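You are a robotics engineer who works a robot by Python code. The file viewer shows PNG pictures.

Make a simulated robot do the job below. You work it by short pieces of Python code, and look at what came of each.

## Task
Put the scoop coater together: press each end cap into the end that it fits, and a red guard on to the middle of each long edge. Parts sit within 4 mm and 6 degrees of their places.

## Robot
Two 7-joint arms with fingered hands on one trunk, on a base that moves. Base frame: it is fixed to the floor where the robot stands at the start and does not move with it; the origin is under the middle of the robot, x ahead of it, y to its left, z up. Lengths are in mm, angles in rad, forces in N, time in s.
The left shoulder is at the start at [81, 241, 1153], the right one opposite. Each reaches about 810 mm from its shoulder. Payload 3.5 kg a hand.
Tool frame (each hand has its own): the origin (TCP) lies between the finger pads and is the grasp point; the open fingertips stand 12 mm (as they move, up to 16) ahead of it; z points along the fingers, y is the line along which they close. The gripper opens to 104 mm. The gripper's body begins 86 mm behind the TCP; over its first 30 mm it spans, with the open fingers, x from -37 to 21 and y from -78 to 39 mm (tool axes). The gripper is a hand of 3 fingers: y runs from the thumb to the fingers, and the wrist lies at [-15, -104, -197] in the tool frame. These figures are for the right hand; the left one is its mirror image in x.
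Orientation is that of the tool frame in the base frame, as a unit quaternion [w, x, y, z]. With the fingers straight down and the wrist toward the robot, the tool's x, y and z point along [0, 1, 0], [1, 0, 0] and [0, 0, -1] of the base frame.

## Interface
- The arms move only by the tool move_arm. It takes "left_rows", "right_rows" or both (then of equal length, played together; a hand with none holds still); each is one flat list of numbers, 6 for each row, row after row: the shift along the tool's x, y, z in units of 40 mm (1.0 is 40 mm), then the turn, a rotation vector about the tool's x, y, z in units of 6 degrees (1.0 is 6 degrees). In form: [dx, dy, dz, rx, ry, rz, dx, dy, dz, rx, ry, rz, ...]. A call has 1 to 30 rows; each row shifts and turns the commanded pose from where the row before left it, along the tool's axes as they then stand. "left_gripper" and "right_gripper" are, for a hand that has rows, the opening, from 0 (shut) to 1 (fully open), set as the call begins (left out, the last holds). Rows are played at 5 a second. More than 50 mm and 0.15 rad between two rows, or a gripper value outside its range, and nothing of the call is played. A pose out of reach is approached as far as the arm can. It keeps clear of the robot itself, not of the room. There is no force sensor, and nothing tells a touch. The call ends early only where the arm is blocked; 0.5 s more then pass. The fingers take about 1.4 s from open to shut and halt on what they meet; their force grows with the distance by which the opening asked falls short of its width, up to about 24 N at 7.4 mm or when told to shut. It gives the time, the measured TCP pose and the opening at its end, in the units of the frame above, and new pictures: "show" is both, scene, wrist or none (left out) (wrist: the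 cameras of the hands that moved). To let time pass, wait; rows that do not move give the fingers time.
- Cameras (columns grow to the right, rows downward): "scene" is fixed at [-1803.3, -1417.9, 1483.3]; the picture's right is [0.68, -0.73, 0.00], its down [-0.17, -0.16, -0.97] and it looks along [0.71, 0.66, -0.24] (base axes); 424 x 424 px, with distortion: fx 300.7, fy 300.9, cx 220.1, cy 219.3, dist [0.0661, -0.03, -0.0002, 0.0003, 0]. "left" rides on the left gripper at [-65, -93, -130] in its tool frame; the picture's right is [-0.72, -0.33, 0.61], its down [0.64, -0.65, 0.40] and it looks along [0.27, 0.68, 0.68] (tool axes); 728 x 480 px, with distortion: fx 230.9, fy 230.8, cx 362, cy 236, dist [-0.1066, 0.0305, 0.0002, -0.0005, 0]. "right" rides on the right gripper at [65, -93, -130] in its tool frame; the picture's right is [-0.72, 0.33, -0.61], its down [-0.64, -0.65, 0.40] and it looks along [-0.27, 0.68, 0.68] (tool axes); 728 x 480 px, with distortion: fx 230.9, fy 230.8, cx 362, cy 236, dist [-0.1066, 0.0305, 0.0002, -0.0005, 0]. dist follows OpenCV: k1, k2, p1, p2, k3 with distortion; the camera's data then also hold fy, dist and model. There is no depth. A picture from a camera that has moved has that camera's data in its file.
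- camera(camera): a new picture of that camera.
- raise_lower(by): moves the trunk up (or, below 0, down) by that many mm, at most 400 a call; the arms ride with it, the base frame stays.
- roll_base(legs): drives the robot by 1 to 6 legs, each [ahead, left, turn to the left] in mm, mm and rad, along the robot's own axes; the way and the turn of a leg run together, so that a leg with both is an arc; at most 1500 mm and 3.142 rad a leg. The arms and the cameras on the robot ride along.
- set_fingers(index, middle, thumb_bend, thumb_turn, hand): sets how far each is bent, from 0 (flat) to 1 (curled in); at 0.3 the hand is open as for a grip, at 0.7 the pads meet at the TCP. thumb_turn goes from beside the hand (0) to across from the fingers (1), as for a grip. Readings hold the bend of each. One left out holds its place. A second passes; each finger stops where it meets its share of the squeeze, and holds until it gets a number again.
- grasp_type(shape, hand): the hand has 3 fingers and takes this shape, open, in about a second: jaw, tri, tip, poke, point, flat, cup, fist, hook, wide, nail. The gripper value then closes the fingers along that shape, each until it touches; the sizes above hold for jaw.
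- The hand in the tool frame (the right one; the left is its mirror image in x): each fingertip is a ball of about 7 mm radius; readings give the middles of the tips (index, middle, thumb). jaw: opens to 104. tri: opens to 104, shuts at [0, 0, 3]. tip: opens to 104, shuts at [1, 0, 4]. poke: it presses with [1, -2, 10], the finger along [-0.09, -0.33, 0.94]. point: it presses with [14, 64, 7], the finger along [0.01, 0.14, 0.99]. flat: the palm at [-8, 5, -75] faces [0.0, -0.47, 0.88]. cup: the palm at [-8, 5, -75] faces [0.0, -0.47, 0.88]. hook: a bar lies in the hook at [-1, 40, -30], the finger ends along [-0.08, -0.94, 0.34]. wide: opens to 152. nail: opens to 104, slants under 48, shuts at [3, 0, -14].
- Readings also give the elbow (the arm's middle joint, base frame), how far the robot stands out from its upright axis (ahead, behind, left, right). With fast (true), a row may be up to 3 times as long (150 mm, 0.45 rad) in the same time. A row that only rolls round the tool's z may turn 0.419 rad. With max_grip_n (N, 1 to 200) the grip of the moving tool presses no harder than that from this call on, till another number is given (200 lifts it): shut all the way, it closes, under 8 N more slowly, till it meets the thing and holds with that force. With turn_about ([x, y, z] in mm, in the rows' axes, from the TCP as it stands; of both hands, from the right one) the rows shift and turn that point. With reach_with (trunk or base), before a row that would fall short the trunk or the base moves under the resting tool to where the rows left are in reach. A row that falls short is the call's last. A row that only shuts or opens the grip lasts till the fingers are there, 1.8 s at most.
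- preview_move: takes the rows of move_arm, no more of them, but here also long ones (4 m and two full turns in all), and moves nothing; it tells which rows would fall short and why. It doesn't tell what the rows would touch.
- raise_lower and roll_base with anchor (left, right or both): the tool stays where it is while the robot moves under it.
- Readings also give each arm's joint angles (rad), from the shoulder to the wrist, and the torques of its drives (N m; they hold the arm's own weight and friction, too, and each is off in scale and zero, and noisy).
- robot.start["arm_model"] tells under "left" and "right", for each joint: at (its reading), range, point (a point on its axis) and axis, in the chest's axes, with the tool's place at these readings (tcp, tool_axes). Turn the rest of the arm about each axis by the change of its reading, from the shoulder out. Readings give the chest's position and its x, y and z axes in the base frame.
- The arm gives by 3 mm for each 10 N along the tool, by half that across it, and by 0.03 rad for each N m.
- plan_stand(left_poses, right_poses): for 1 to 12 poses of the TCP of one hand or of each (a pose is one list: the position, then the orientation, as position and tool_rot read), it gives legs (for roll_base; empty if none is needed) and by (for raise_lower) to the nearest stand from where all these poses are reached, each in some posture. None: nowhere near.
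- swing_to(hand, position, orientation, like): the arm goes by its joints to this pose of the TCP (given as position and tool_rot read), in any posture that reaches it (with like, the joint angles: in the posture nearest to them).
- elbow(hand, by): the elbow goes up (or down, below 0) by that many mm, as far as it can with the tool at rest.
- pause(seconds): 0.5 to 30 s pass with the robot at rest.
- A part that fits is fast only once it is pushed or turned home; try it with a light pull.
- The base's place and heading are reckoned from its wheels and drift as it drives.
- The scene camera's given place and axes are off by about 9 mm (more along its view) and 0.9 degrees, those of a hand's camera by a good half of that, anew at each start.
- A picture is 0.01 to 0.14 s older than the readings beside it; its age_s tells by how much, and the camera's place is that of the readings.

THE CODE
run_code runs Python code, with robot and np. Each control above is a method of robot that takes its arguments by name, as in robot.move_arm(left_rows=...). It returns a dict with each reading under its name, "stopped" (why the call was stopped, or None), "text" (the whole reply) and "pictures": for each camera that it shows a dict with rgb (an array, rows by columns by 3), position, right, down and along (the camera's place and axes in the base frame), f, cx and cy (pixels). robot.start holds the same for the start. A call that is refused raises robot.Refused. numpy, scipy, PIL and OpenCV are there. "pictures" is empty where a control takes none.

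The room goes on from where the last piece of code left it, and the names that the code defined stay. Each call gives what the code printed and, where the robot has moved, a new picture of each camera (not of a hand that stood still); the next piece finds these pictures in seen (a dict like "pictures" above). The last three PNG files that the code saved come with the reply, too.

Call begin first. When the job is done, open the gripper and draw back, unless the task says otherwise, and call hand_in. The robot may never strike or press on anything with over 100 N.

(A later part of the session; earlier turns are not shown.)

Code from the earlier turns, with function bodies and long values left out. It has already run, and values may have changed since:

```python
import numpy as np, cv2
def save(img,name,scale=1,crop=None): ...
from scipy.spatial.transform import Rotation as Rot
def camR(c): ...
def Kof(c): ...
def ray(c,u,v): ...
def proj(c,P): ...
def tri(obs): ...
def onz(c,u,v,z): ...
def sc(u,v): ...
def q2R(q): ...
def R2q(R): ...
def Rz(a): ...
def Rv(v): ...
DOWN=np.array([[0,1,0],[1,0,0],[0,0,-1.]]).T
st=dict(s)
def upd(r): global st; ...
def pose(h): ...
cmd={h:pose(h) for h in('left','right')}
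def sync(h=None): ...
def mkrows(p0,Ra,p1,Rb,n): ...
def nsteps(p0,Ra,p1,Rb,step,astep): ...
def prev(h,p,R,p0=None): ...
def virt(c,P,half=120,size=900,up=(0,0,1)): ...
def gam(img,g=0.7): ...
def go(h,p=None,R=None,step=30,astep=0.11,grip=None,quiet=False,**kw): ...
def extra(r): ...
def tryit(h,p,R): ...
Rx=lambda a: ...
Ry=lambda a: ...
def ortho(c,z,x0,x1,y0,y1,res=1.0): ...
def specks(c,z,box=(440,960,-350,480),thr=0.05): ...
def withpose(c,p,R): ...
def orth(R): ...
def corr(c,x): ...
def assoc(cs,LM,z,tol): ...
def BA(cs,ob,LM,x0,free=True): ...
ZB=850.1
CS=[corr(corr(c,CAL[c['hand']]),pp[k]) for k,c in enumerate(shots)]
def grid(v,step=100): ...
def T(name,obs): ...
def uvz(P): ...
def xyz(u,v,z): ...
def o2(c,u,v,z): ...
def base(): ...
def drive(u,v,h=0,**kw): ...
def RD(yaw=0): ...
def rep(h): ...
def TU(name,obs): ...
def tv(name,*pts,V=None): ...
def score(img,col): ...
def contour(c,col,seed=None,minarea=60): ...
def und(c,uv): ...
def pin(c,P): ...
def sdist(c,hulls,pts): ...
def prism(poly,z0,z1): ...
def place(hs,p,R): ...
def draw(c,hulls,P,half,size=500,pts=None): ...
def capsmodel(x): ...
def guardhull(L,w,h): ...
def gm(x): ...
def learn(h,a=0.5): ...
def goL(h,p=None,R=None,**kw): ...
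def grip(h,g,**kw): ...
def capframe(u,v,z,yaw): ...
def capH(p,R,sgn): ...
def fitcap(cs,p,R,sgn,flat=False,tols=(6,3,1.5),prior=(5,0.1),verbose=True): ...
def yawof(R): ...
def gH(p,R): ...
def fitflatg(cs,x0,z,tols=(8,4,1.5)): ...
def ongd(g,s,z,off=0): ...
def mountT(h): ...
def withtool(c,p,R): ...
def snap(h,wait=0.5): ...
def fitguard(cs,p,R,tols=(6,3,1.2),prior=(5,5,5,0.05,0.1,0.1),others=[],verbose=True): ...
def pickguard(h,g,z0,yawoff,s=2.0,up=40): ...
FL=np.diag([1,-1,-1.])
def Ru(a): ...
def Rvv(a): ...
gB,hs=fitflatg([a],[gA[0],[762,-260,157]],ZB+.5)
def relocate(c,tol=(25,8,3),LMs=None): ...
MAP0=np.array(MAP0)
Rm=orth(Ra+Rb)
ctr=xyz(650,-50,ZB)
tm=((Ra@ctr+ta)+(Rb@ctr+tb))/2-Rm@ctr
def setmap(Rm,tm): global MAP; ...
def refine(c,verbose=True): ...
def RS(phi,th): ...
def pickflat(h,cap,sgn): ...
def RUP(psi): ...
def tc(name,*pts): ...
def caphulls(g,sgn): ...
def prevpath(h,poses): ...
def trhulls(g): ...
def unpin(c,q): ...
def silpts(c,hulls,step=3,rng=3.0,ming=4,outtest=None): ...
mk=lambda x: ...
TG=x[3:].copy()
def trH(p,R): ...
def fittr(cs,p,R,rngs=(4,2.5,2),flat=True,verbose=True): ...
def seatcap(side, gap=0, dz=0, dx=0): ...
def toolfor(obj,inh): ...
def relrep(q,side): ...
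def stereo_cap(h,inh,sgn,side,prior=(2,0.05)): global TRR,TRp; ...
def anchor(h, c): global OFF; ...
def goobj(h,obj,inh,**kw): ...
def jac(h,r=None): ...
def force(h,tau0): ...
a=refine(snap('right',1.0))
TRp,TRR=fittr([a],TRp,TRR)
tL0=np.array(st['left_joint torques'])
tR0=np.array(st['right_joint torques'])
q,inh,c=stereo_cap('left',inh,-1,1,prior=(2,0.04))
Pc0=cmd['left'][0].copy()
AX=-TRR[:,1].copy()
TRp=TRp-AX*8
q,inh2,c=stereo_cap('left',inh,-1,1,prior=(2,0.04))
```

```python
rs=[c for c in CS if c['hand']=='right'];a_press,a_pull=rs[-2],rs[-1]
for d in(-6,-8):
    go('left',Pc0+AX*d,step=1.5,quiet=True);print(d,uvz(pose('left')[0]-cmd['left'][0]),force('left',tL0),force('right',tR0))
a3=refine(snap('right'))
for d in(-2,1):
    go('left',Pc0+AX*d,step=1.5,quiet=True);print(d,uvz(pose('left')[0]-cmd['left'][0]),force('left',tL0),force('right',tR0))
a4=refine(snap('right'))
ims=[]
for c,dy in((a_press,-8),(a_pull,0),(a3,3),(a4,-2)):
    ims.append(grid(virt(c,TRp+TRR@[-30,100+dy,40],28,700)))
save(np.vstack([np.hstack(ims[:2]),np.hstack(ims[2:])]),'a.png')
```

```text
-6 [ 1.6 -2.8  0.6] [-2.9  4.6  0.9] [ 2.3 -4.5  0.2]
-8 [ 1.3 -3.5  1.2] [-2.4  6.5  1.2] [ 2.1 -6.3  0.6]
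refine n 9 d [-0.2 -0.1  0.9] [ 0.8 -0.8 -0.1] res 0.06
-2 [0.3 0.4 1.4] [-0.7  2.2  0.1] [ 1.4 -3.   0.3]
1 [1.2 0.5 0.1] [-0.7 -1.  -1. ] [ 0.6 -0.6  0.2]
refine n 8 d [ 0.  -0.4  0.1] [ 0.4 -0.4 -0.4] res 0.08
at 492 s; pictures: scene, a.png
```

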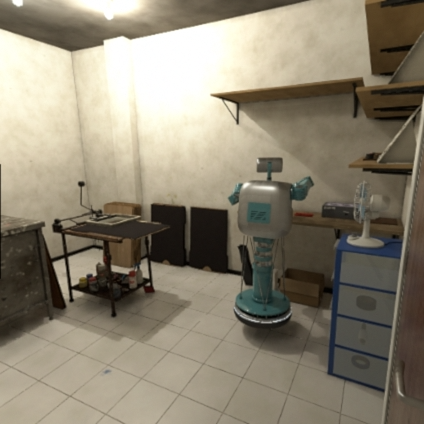

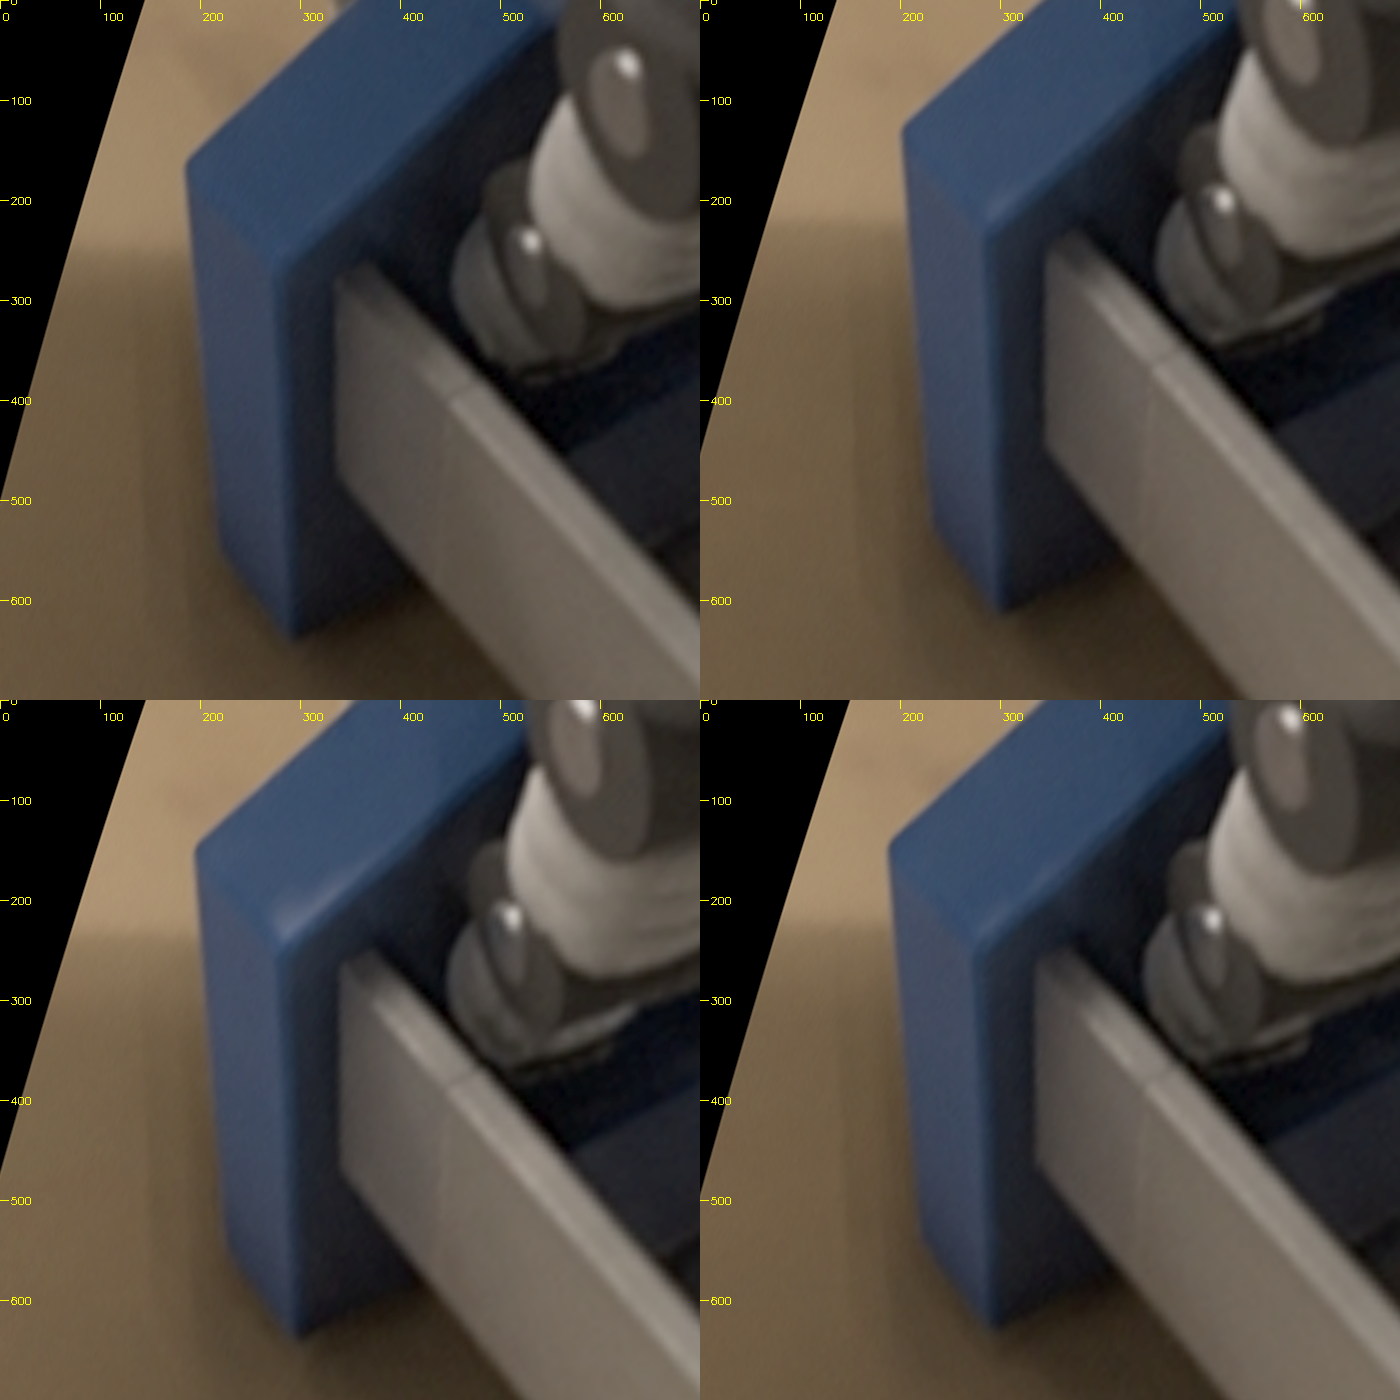

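```python
grip('left',0.3,max_grip_n=200)
P=cmd['left'][0].copy()
go('left',P+[0,0,30],step=6);goL('left',P+[0,0,80],step=15)
grip('right',0.78)
goL('right',cmd['right'][0]+[0,0,65],step=12)
goL('left',xyz(650,260,1000),RD(-0.3))
goL('right',TRp+TRR@[60,35,100],RD(0),step=20)
aL=refine(snap('right'))
goL('right',TRp+TRR@[60,-60,100],RD(0),step=20)
aM=refine(snap('right'))
goL('right',TRp+TRR@[60,-165,100],RD(0),step=20)
aR=refine(snap('right'))
TRp,TRR=fittr([aL,aM,aR],TRp,TRR,rngs=(5,3,2))
for side in(-1,1):
    q=fitcap([aL,aM,aR],*seatcap(side,0.5),-side,prior=(2,0.04));relrep(q,side)
    if side<0: qR=q
    else: qL=q
print('outer-face distance',np.linalg.norm(qR[0]+qR[1]@[0,30,0]-qL[0]-qL[1]@[0,30,0]))
save(np.hstack([gam(virt(aL,TRp+TRR@[0,100,45],45,700,up=TRR[:,0])['rgb'],.55),gam(virt(aR,TRp+TRR@[0,-100,45],45,700,up=TRR[:,0])['rgb'],.55)]),'a.png')
```

```text
left grip 31.1 [[-6.0, 22.7, 4.2], [10.7, 23.0, 3.7], [-0.2, -23.9, 3.3]] []
left uvz [621.8  84.4 927.9] err [1.8 0.1 0.5] ang [-0.  -0.1 -0.1] w 30.5 elb [ 394.  297. 1044.] q [1.22, 0.63, -0.79, 1.37, 1.66, -1.56, -0.97]
left uvz [619.   83.1 977.7] err [-1.  -1.2  0.3] ang [-0.  -0.1 -0.1] w 30.5 elb [ 402.  297. 1066.] q [1.31, 0.63, -0.76, 1.38, 1.7, -1.64, -0.9]
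right grip 84.4 [[7.1, 48.0, 4.3], [-10.8, 48.3, 4.0], [0.2, -50.3, 3.2]] []
right uvz [633.2 -75.6 953.7] err [-1.6 -1.3  0.2] ang [ 0. -0.  0.] w 83.7 elb [ 454. -349. 1239.] q [2.06, 0.1, -1.97, 1.6, -1.94, 1.16, -1.51]
left uvz [651.4 262.  999.4] err [ 1.4  2.  -0.6] ang [-0.2 -0.1  0.1] w 30.5 elb [ 310.  395. 1087.] q [1.2, 1.07, -0.68, 1.68, 1.25, -1.35, 0.14]
right uvz [690.4  14.4 952. ] err [ 0.1 -0.5  1.9] ang [ 0.   0.2 -0. ] w 83.7 elb [ 450. -246. 1166.] q [1.81, -0.24, -1.7, 0.93, -2.04, 1.26, -1.86]
refine n 12 d [ 0.6  0.2 -0.2] [ 0.3 -0.7  0.3] res 0.08
right uvz [692.7 -79.1 948.7] err [-0.2  0.9 -1.4] ang [ 0.1  0.1 -0. ] w 83.7 elb [ 467. -344. 1166.] q [1.8, 0.1, -1.67, 1.32, -2.12, 1.3, -1.81]
refine n 16 d [ 0.2 -0.1 -0.4] [ 0.1 -0.   0.9] res 0.07
right uvz [ 696.4 -185.4  950.2] err [ 0.7 -0.4  0.1] ang [0.  0.2 0.1] w 83.7 elb [ 448. -442. 1170.] q [1.82, 0.42, -1.68, 1.57, -2.12, 1.24, -1.87]
refine n 16 d [-0.2  0.1 -1. ] [ 0.4 -1.  -0.5] res 0.07
trough dx [0.77, -0.0, -0.61] [147, 99, 53] 0.13 at [632.1 -21.7 850.1] yaw deg 1.2
fit dx [ 0.3 -1.2  0.6  0.7  0.1  0.2] n [162, 172, 243] med 0.15
plug offset in trough frame (across,along,up) [-0.1 -1.7  0.6] rot deg [ 0.4 -0.1  0.1]
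fit dx [-0.2  0.1  0.1  0.3 -0.7 -0. ] n [207, 119, 0] med 0.1
plug offset in trough frame (across,along,up) [-0.   0.7  0.1] rot deg [ 0.  -0.4 -0. ]
outer-face distance 227.43205380072953
at 508 s; pictures: scene, right, left, a.png
```

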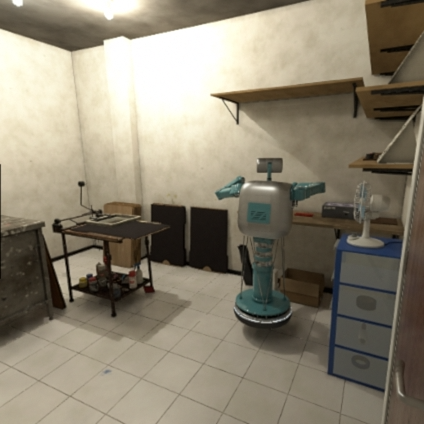

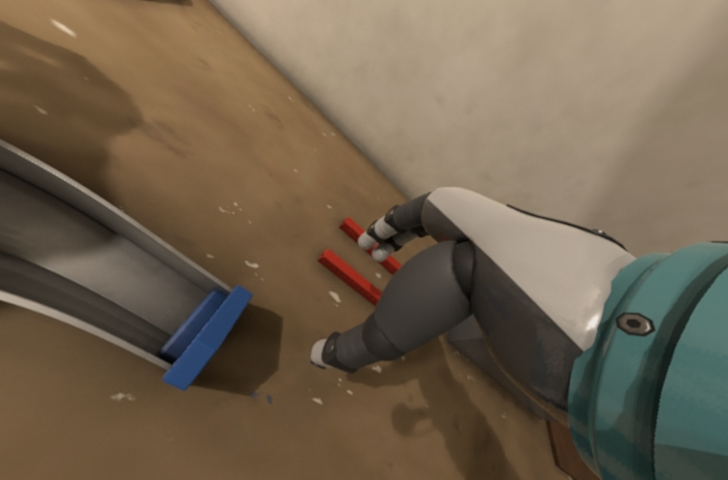

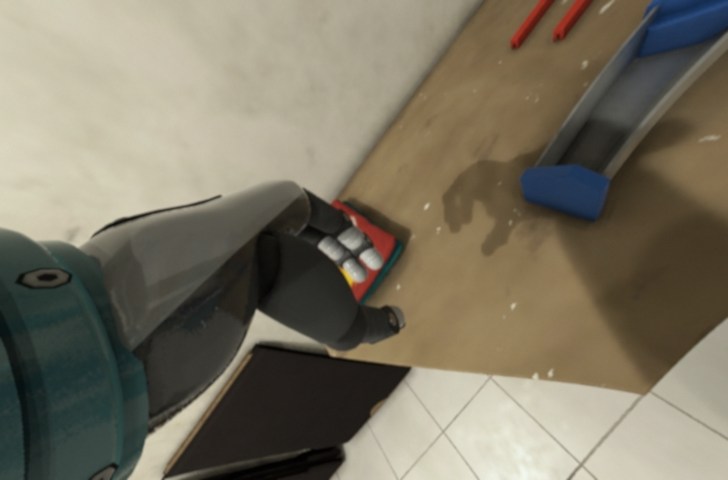

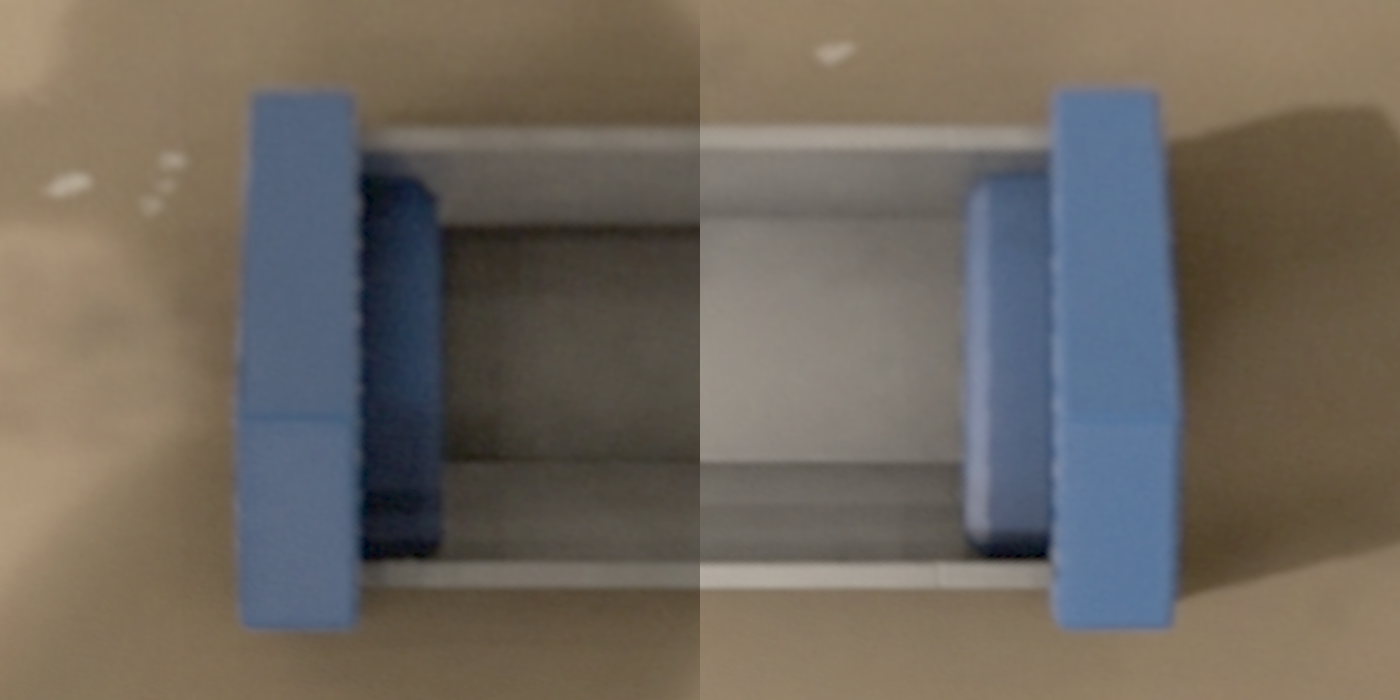

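```python
mid=(qR[0]+qR[1]@[0,30,0]+qL[0]+qL[1]@[0,30,0])/2;TRp=TRp+TRR[:,1]*((mid-TRp)@TRR[:,1]);print(uvz(TRp))
HALF=227.4/2
def seatcap(side,gap=0,dz=0,dx=0):
    Pd=np.array([0,-side,0.]);U=np.array([0,0,1.]);R=TRR@np.array([np.cross(U,Pd),U,Pd]).T
    return TRp+TRR@[dx,side*(HALF+gap),dz],R
goL('right',xyz(750,-280,950),RD(0),grip=0.32,step=20)
a=refine(snap('right'))
gB,hs=fitflatg([a],gB+[3,1,0],ZB+.5)
def pickguard2(g,R=None,s=2.0):
    h='right';z0=ZB;Rf=(lambda g:RD(g[2]*.01-np.pi/2)@(np.eye(3) if R is None else R))
    goL(h,ongd(g,s,z0+45),Rf(g),grip=0.32,step=20)
    c=refine(snap(h));gg,_=fitflatg([c],[g],z0+.5,tols=(5,3,1.5));g=gg[0]
    goL(h,ongd(g,s,z0+26,-0.7),Rf(g),step=10)
    go(h,ongd(g,s,z0+13.0,-0.7),Rf(g),step=4)
    grip(h,0.17,max_grip_n=6);grip(h,0.0,max_grip_n=6);upd(robot.pause(seconds=1.0));grip(h,0.0,max_grip_n=18);upd(robot.pause(seconds=1.0))
    go(h,ongd(g,s,z0+20,-0.7),Rf(g),step=2)
    goL(h,ongd(g,s,z0+100),Rf(g),step=12);print(st[h+'_fingertips'])
    return snap(h)
a=pickguard2(gB[1])
gp,gR=fitguard([a],a['tp']+a['tR']@[-2,-1,13],a['tR']@FL,prior=(5,1,2,0.05,0.1,0.1))
ginh=(a['tR'].T@(gp-a['tp']),a['tR'].T@gR);print(ginh[0],np.degrees(Rot.from_matrix(FL@ginh[1]).as_rotvec()))
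save(draw(a,gH(gp,gR),gp,110,750),'a.png')
```

```text
[632.1 -22.2 850.1]
right uvz [ 748.9 -279.1  950.5] err [-1.1  0.9  0.5] ang [0.  0.2 0.1] w 33.3 elb [ 434. -481. 1164.] q [1.79, 0.55, -1.67, 1.37, -2.03, 1.09, -2.18]
refine n 20 d [ 1.3  0.6 -0.5] [ 0.1 -1.6 -0.3] res 0.09
[[829.53, -258.86, 157.26], [766.25, -258.78, 158.03]] [439] 0.33
right uvz [ 767.3 -257.8  894.3] err [ 1.1 -1.  -0.8] ang [ 0.2 -0.3 -0.1] w 34.7 elb [ 445. -450. 1134.] q [1.69, 0.44, -1.7, 1.23, -2.09, 0.99, -2.17]
refine n 12 d [0.  0.6 0.2] [ 0.1  0.3 -0.3] res 0.1
[[765.93, -258.68, 157.59]] [214] 0.4
right uvz [ 766.8 -257.1  874.9] err [ 0.2 -0.4 -1.2] ang [ 0.2 -0.3  0.2] w 34.7 elb [ 449. -445. 1124.] q [1.66, 0.44, -1.7, 1.21, -2.12, 0.96, -2.15]
right uvz [ 767.5 -256.8  863.7] err [ 0.9 -0.1  0.6] ang [-0.2  0.   0.1] w 34.7 elb [ 448. -442. 1118.] q [1.64, 0.42, -1.72, 1.19, -2.13, 0.94, -2.15]
right grip 15.8 [[6.6, 16.5, 4.1], [-11.9, 15.5, 3.6], [0.0, -16.8, 3.1]] []
right grip 10.1 [[6.2, 11.0, 4.3], [-10.9, 12.5, 4.8], [-0.4, -12.1, 3.3]] []
right grip 8.2 [[6.9, 11.0, 3.5], [-11.4, 11.3, 4.4], [-0.3, -11.9, 2.8]] []
right uvz [ 767.1 -257.7  871.3] err [ 0.5 -1.1  1.2] ang [-0.1 -0.1  0.1] w 7.9 elb [ 449. -442. 1119.] q [1.65, 0.43, -1.71, 1.2, -2.12, 0.96, -2.15]
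right uvz [ 768.5 -257.3  950.9] err [ 2.6 -0.6  0.8] ang [-0.2  0.   0.1] w 8.1 elb [ 449. -450. 1161.] q [1.78, 0.45, -1.66, 1.25, -2.02, 1.08, -2.22]
[[6.9, 11.0, 3.5], [-10.1, 10.9, 4.0], [-0.3, -11.9, 2.8]]
fit dx [ 0.3 -1.2 -1.9 -2.4 -1.8 -2.5] n [272] med 0.07
[-1.6  0.4 14.9] [-1.4 -1.  -1.4]
at 522 s; pictures: scene, right, a.png
```

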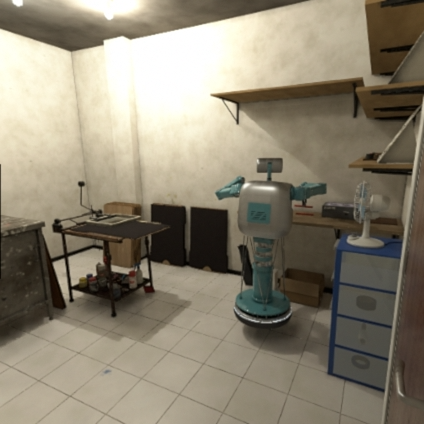

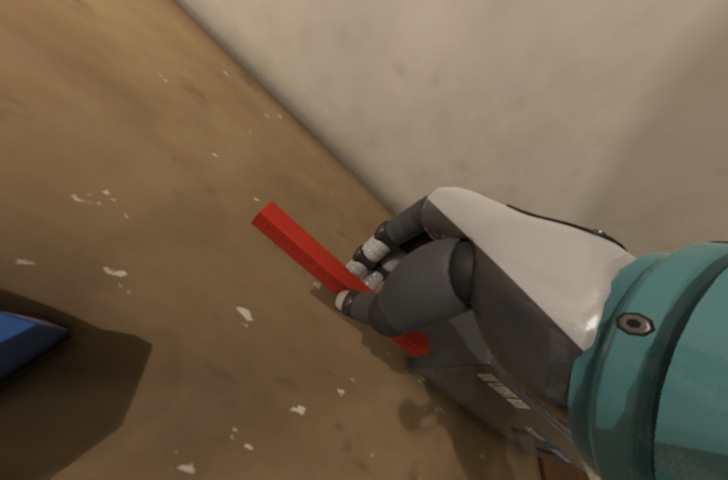

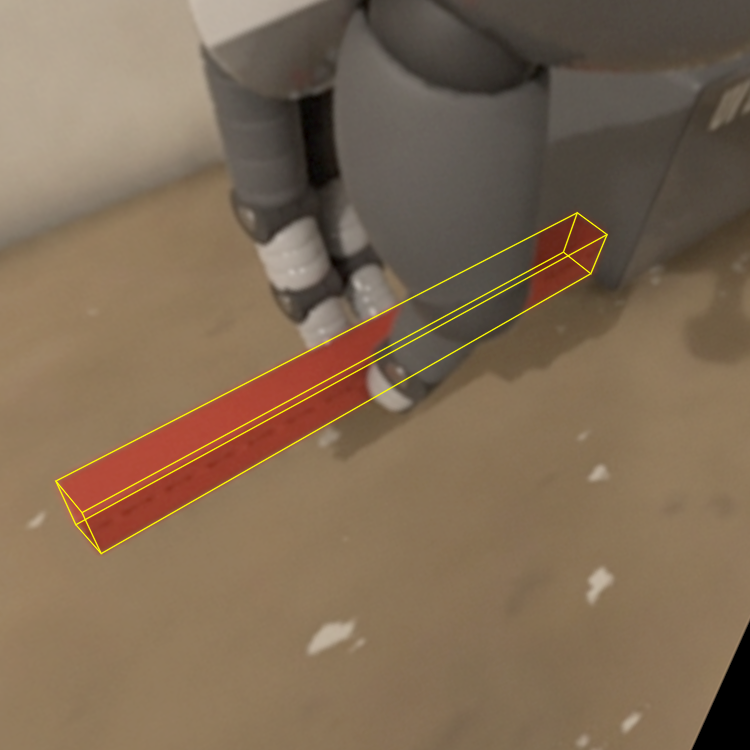

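```python
goL('right',xyz(690,-120,985),RD(0),step=25)
TRmap=(Rm@TRp+tm,Rm@TRR);gmap=[Rm@xyz(g[0],g[1],ZB)+tm for g in gB]
drive(135,-100,0)
goL('right',xyz(680,-60,970),RD(0),step=25)
goL('left',xyz(720,140,990),RD(-0.8),grip=0.1)
a=snap('right');b=snap('left',0)
Ra,ta=relocate(a,LMs=MAP0);Rb,tb=relocate(b,LMs=MAP0)
Rm=orth(Ra+Rb);tm=((Ra@ctr+ta)+(Rb@ctr+tb))/2-Rm@ctr;setmap(Rm,tm)
TRp=Rm.T@(TRmap[0]-tm);TRR=Rm.T@TRmap[1]
a=refine(a);b=refine(b);_=fittr([a,b],TRp,TRR)
def seatg(wall,h=0,dx=0,dy=0):
    top=TG[3] if wall>0 else TG[2]
    return TRp+TRR@[wall*(TG[1]-TG[4]/2)+dx,dy,top-10+h],TRR@Rz(np.pi/2)
goL('right',*toolfor(seatg(1,50),ginh),step=15)
goL('right',*toolfor(seatg(1,25),ginh),step=8)
goL('left',TRp+TRR@[28.6+98,110,60],RD(np.radians(-65)),step=15)
a=refine(snap('right'));b=refine(snap('left',0))
gp,gR=fitguard([a,b],a['tp']+a['tR']@ginh[0],a['tR']@ginh[1],prior=(3,2,2,0.05,0.05,0.05))
def grel(gp,gR,wall):
    s0=seatg(wall);print('ends (across,along,up) rel seat: R',(TRR.T@(gp+gR@[-85,0,0]-s0[0]-s0[1]@[-85,0,0])).round(2).tolist(),'L',(TRR.T@(gp+gR@[85,0,0]-s0[0]-s0[1]@[85,0,0])).round(2).tolist(),'rot',np.degrees(TRR.T@Rot.from_matrix(gR@s0[1].T).as_rotvec()))
grel(gp,gR,1)
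def showg(cs,gp,gR,name='a.png'):
    save(np.vstack([np.hstack([draw(k,gH(gp,gR)+trH(TRp,TRR),gp,h_,750) for k,h_ in zip(cs,(105,90))]),np.hstack([gam(virt(k,gp,h_,750)['rgb'],.6) for k,h_ in zip(cs,(105,90))])]),name)
showg([a,b],gp,gR)
```

```text
right uvz [ 689.5 -120.   985.5] err [-0.5  0.   0.5] ang [-0.2 -0.1 -0. ] w 8.4 elb [ 462. -384. 1186.] q [1.87, 0.23, -1.64, 1.45, -2.07, 1.34, -1.84]
base [131.392, -104.873, 0.001] [155.7, -63.4, 0.288] None []
right uvz [680.2 -60.4 968.7] err [ 0.2 -0.4 -1.3] ang [-0.2 -0.1 -0.2] w 8.4 elb [ 513. -347. 1181.] q [1.86, 0.11, -1.66, 1.57, -2.11, 1.44, -1.62]
left uvz [721.4 140.8 990.9] err [1.4 0.8 0.9] ang [ 0.   0.  -0.1] w 9.1 elb [ 428.  336. 1070.] q [1.3, 0.78, -0.75, 1.55, 1.36, -1.4, -0.22]
n 12 rot deg -0.16 trough now at [633.3 -22.3 850.1] res 0.39
n 10 rot deg -0.15 trough now at [635.1 -21.4 850.1] res 0.47
refine n 12 d [0.3 0.2 0.5] [1.2 0.1 0.9] res 0.08
refine n 11 d [-0.4 -0.8 -0.3] [ 0.1  0.9 -0. ] res 0.09
trough dx [0.07, -0.0, -0.0] [158, 98] 0.14 at [632.3 -21.3 850.1] yaw deg 1.21
right uvz [660.  -18.7 948. ] err [-0.7  0.2 -0.2] ang [0.1 0.1 0.1] w 7.2 elb [ 514. -310. 1171.] q [1.82, -0.02, -1.68, 1.5, -2.11, 1.44, -1.61]
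right uvz [660.  -17.9 922.6] err [-0.7  0.9 -0.6] ang [0.2 0.1 0.1] w 7.2 elb [ 513. -308. 1158.] q [1.78, -0.02, -1.71, 1.49, -2.15, 1.4, -1.59]
left uvz [758.5  90.3 910.4] err [ 2.  -1.1  0.3] ang [-0.   0.2  0.1] w 9.1 elb [ 466.  272. 1052.] q [1.29, 0.53, -0.81, 1.15, 1.42, -1.35, -0.73]
refine n 14 d [-0.   0.3  0.1] [-0.   0.1 -0.2] res 0.08
refine n 7 d [-0.6 -0.3 -0. ] [ 0.9  0.9 -0. ] res 0.06
fit dx [-0.1  0.6  0.3  3.   0.4 -0. ] n [273, 327] med 0.13
ends (across,along,up) rel seat: R [-1.7, 0.61, 25.6] L [-1.78, 0.61, 25.53] rot [-0.   1.5  0. ]
at 534 s; pictures: scene, right, left, a.png
```

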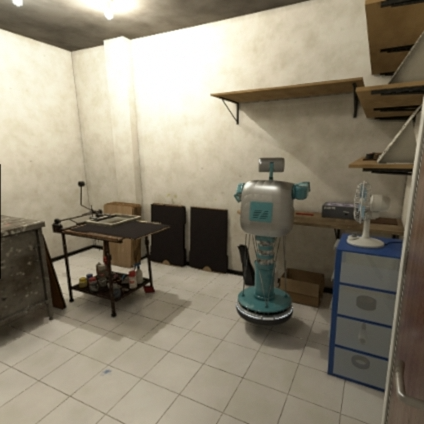

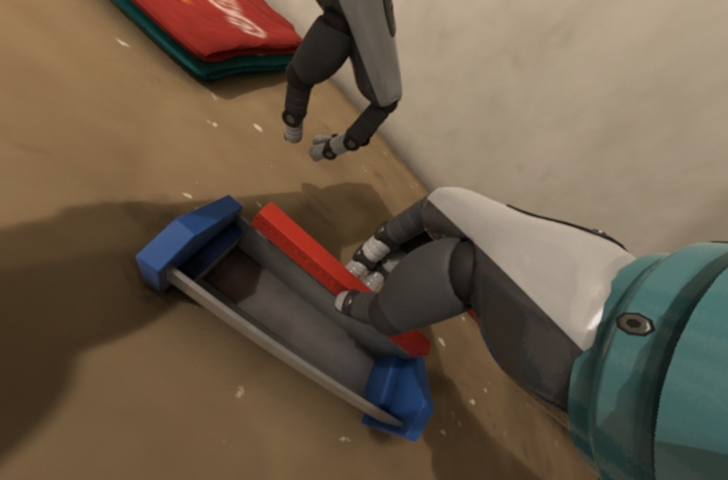

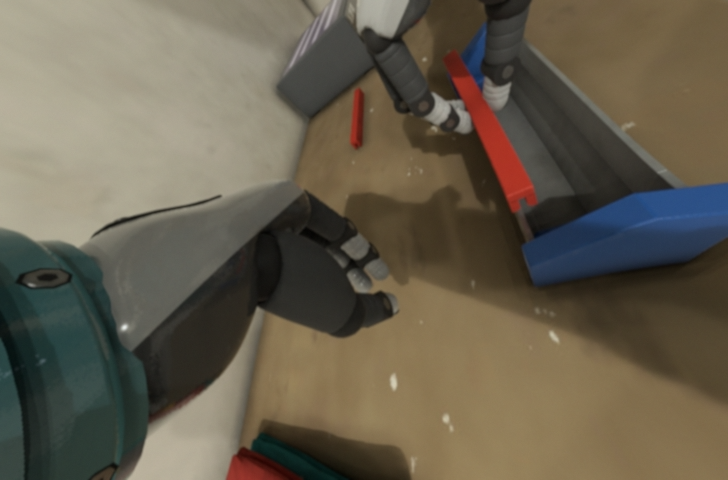

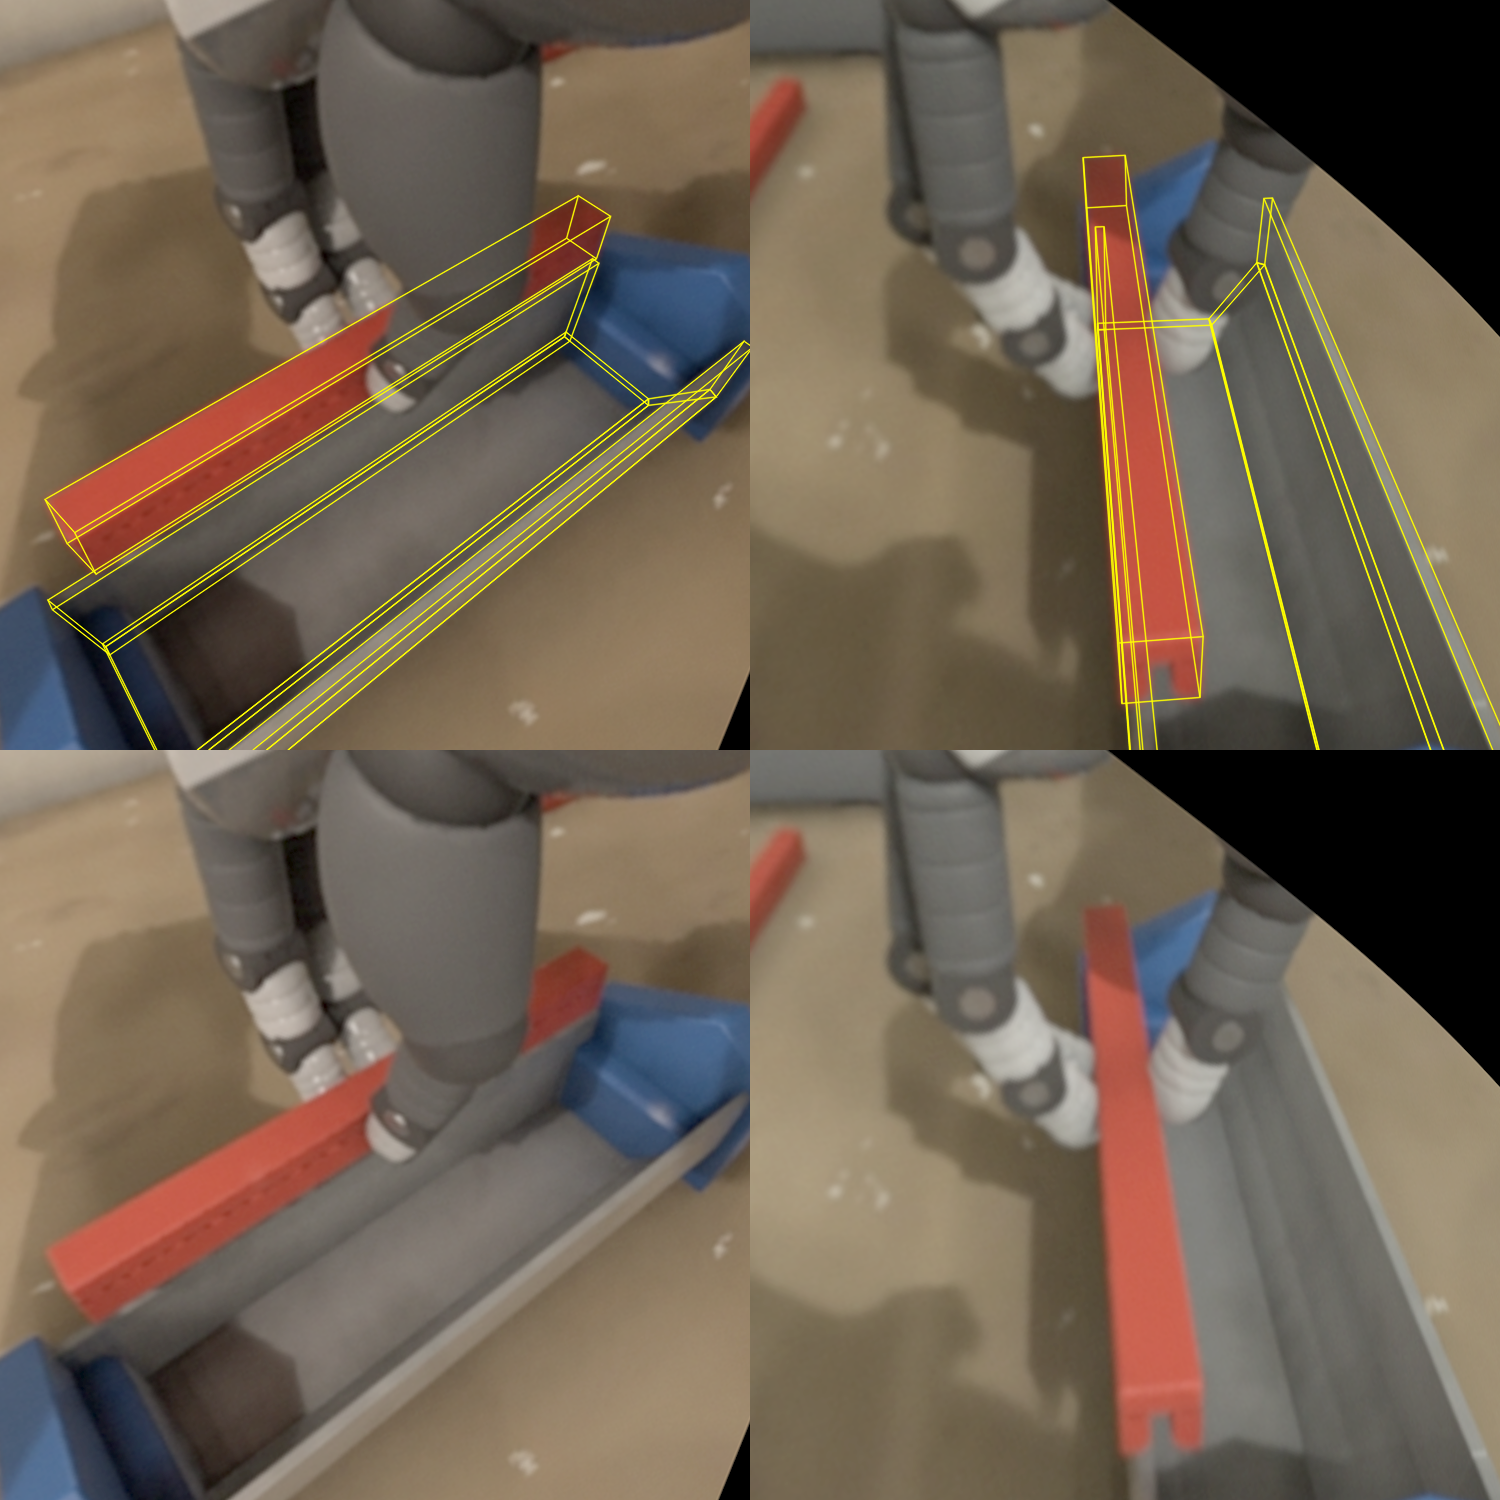

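```python
ginh=(a['tR'].T@(gp-a['tp']),a['tR'].T@gR)
anchor('right',a)
dxc=(TRR.T@(b['position']-TRp))[0]-28.6;print('camera off plane',dxc)
go('left',cmd['left'][0]-TRR[:,0]*dxc,step=5)
goobj('right',seatg(1,12.5),ginh,step=3)
def gcheck(wall,ginh,prior=(1.5,1.5,1.5,0.03,0.03,0.03),others=[]):
    global TRp,TRR
    a=refine(snap('right'));b=refine(snap('left',0))
    t=fittr([a,b],TRp,TRR,rngs=(2.5,2));TRp=TRp+TRR[:,0]*((t[0]-TRp)@TRR[:,0]);TRR=t[1]
    gp,gR=fitguard([a,b],a['tp']+a['tR']@ginh[0],a['tR']@ginh[1],prior=prior,tols=(3,1.5,1.2),others=others);grel(gp,gR,wall)
    print('left cam off plane',((TRR.T@(b['position']-TRp))[0]-wall*28.6).round(1))
    E=gp+gR@[85,0,0]
    save(np.vstack([np.hstack([draw(a,gH(gp,gR)+trH(TRp,TRR),gp,105,750),draw(b,gH(gp,gR)+trH(TRp,TRR),gp,90,750)]),np.hstack([gam(virt(a,gp,105,750)['rgb'],.6),gam(virt(b,E,30,750)['rgb'],.6)])]),'a.png')
    return a,b,(a['tR'].T@(gp-a['tp']),a['tR'].T@gR)
a,b,ginh=gcheck(1,ginh)
```

```text
camera off plane 9.415726880058749
left uvz [747.1  91.7 911.5] err [-0.8  0.9  1.3] ang [0.1 0.  0.2] w 9.1 elb [ 458.  281. 1045.] q [1.26, 0.56, -0.81, 1.22, 1.42, -1.35, -0.7]
right uvz [661.2 -20.3 910.2] err [-0.6 -1.2  0.3] ang [ 0.1  0.1 -0. ] w 7.2 elb [ 514. -310. 1152.] q [1.76, -0.02, -1.74, 1.5, -2.19, 1.39, -1.56]
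refine n 17 d [ 0.   0.8 -0.1] [-0.8  0.1 -0.1] res 0.08
refine n 9 d [-0.3 -1.1 -0.4] [ 0.5  0.8 -0.2] res 0.04
trough dx [0.18, 0.0, -0.05] [106, 61] 0.28 at [632.4 -21.3 850.1] yaw deg 1.19
fit dx [-0.1 -0.   0.1 -1.3 -0.1  0.1] n [273, 315] med 0.18
ends (across,along,up) rel seat: R [0.21, -0.05, 12.01] L [0.06, -0.05, 11.89] rot [-0.  -0.4  0.1]
left cam off plane -0.8
at 537 s; pictures: scene, right, left, a.png
```

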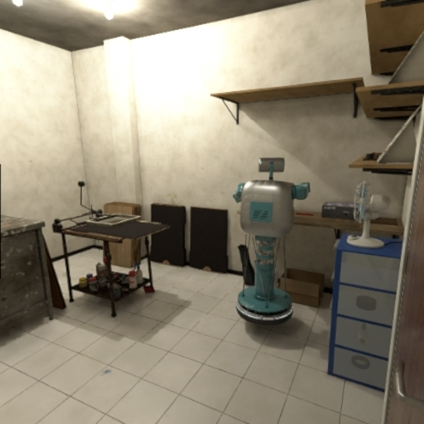

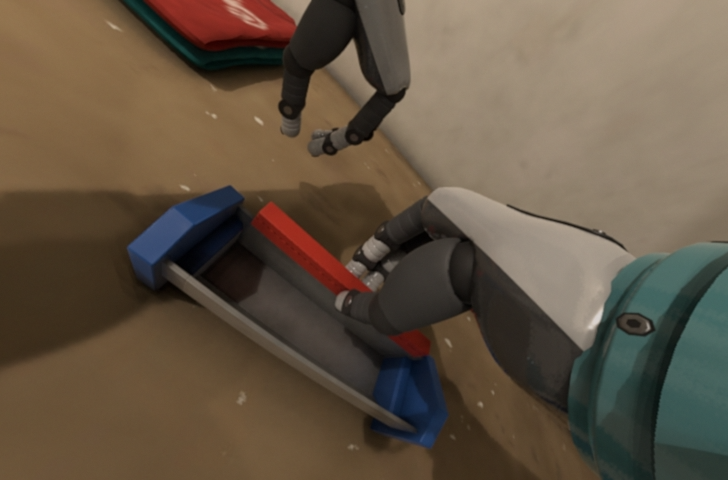

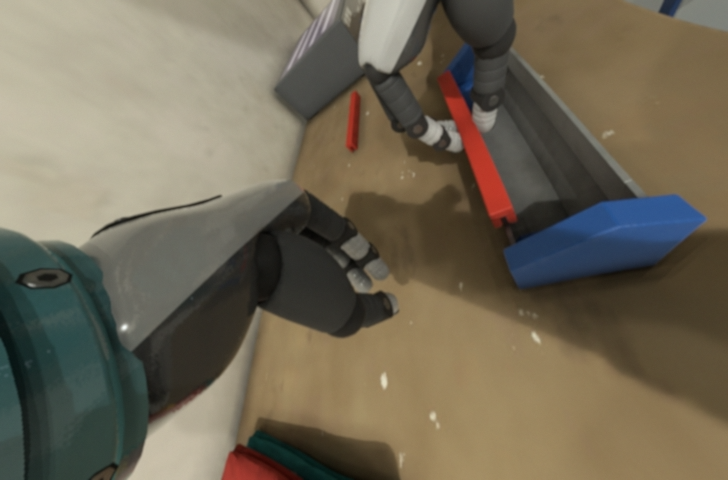

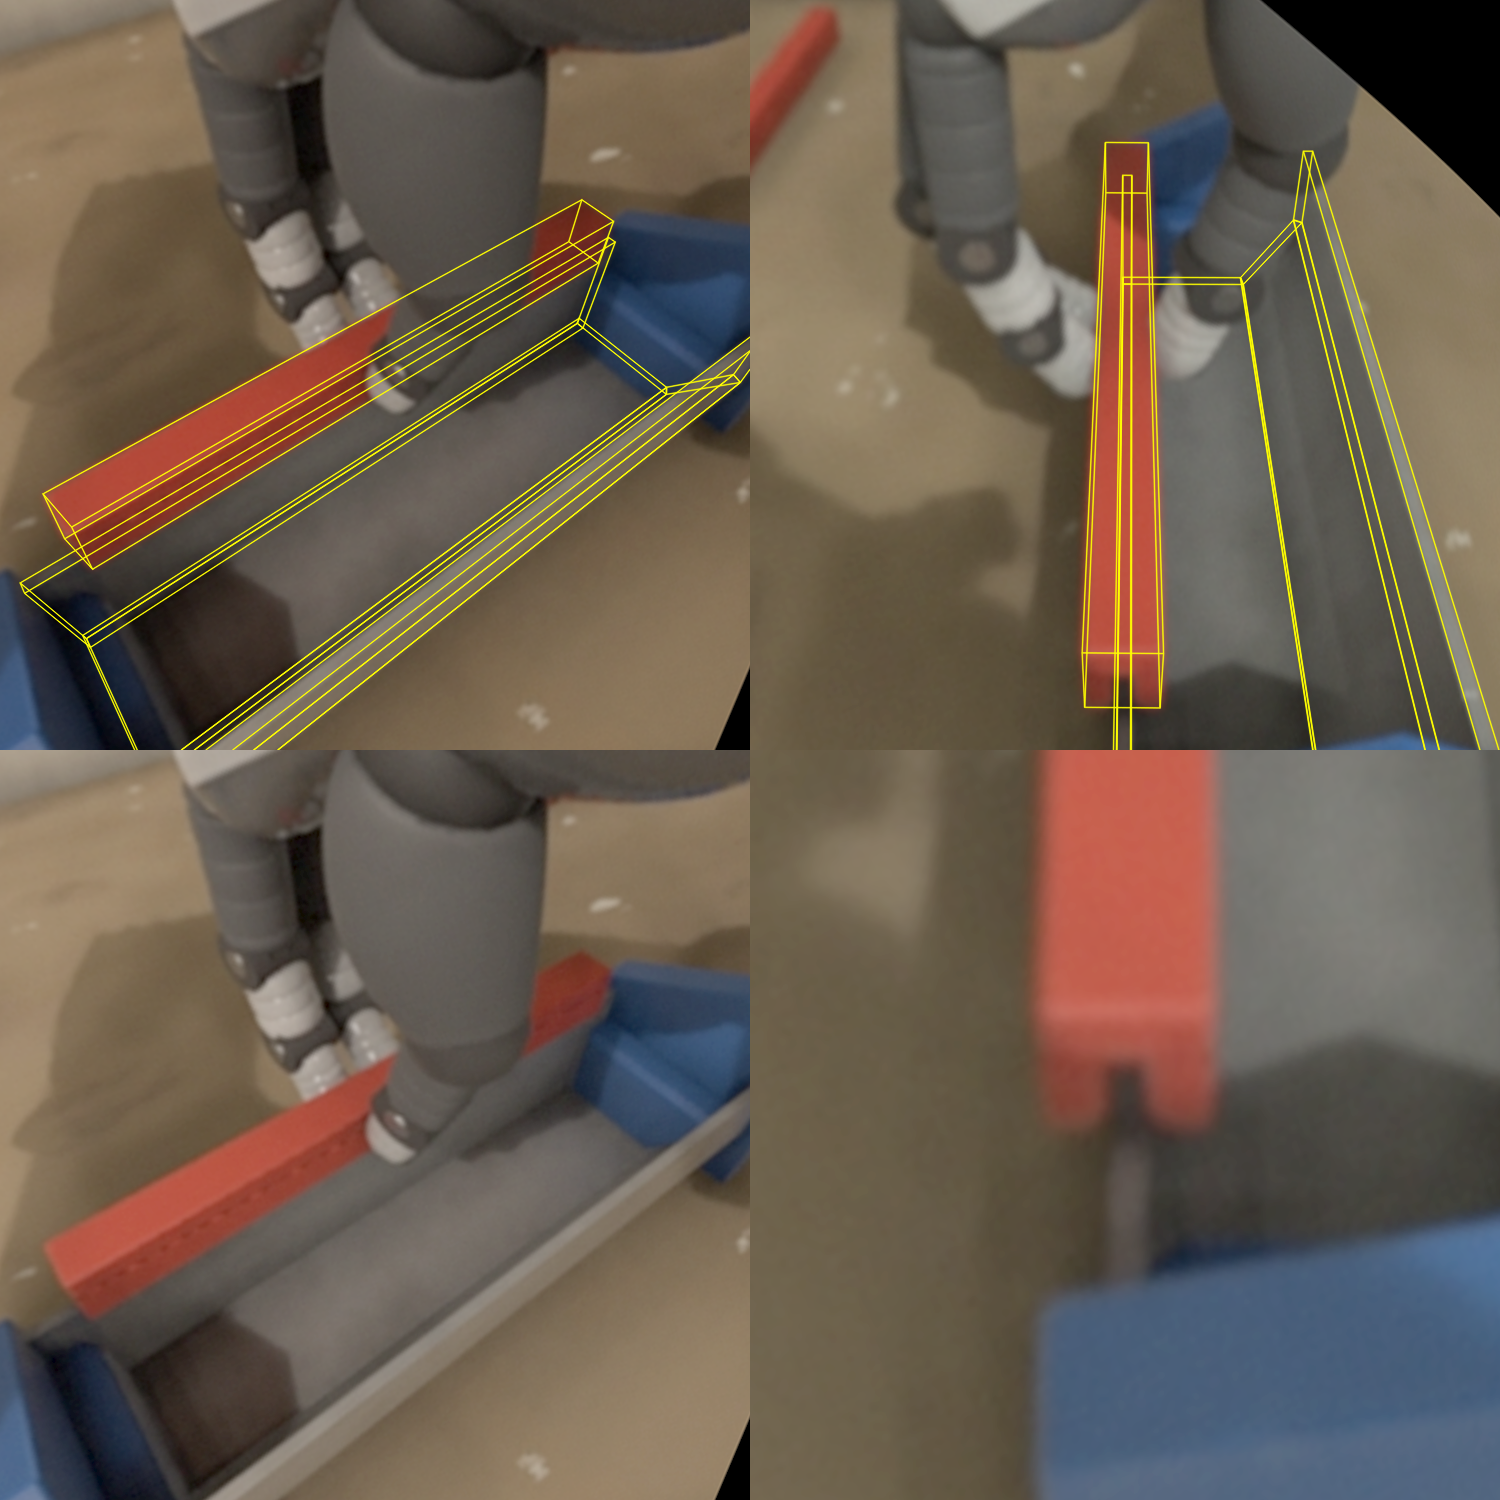

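```python
tR0=np.array(st['right_joint torques']);Pc0=cmd['right'][0].copy()
for d in np.arange(1.5,16.6,1.5):
    go('right',Pc0-[0,0,d],step=1,quiet=True);F=force('right',tR0);print(d,uvz(pose('right')[0]-cmd['right'][0]),F,st['right_grip_width'])
    if F[2]<-10: break
a,b,ginh2=gcheck(1,ginh)
```

```text
1.5 [-0.4 -0.8  0.7] [ 0.8  0.5 -0.8] 7.2
3.0 [-0.9 -0.4  0.7] [ 0.8  0.5 -0.8] 7.2
4.5 [-1.2  0.1  1.2] [ 1.1  0.8 -1.3] 7.2
6.0 [-0.7 -0.   0.8] [ 0.7  0.5 -0.7] 7.2
7.5 [ 0.6 -0.4  0.9] [ 0.7  0.5 -0.9] 7.2
9.0 [-1.  -0.5  1.5] [ 0.6  0.3 -0.8] 7.2
10.5 [0.4 1.  1.5] [ 0.5  0.3 -0.7] 7.2
12.0 [-0.3 -0.1  0.6] [ 0.6  0.4 -0.8] 7.2
13.5 [-0.4 -0.4  1.3] [ 0.7  0.5 -0.8] 7.2
15.0 [0.1 0.2 3.2] [ 1.2  0.8 -3.3] 7.2
16.5 [-0.1 -0.1  4.5] [ 0.4  0.8 -4.5] 7.1
refine n 11 d [-0.2  0.3 -0.1] [0.7 1.  1.6] res 0.04
refine n 7 d [-0.5 -1.2 -0.3] [ 1.2  0.8 -0. ] res 0.04
trough dx [-0.2, 0.0, 0.12] [108, 55] 0.27 at [632.2 -21.3 850.1] yaw deg 1.26
fit dx [-0.1  0.1  0.5 -1.3  0.  -0.1] n [279, 305] med 0.19
ends (across,along,up) rel seat: R [0.25, -0.66, -0.26] L [0.31, -0.66, -0.11] rot [ 0.  -1.2 -0. ]
left cam off plane -0.9
at 543 s; pictures: scene, right, a.png
```

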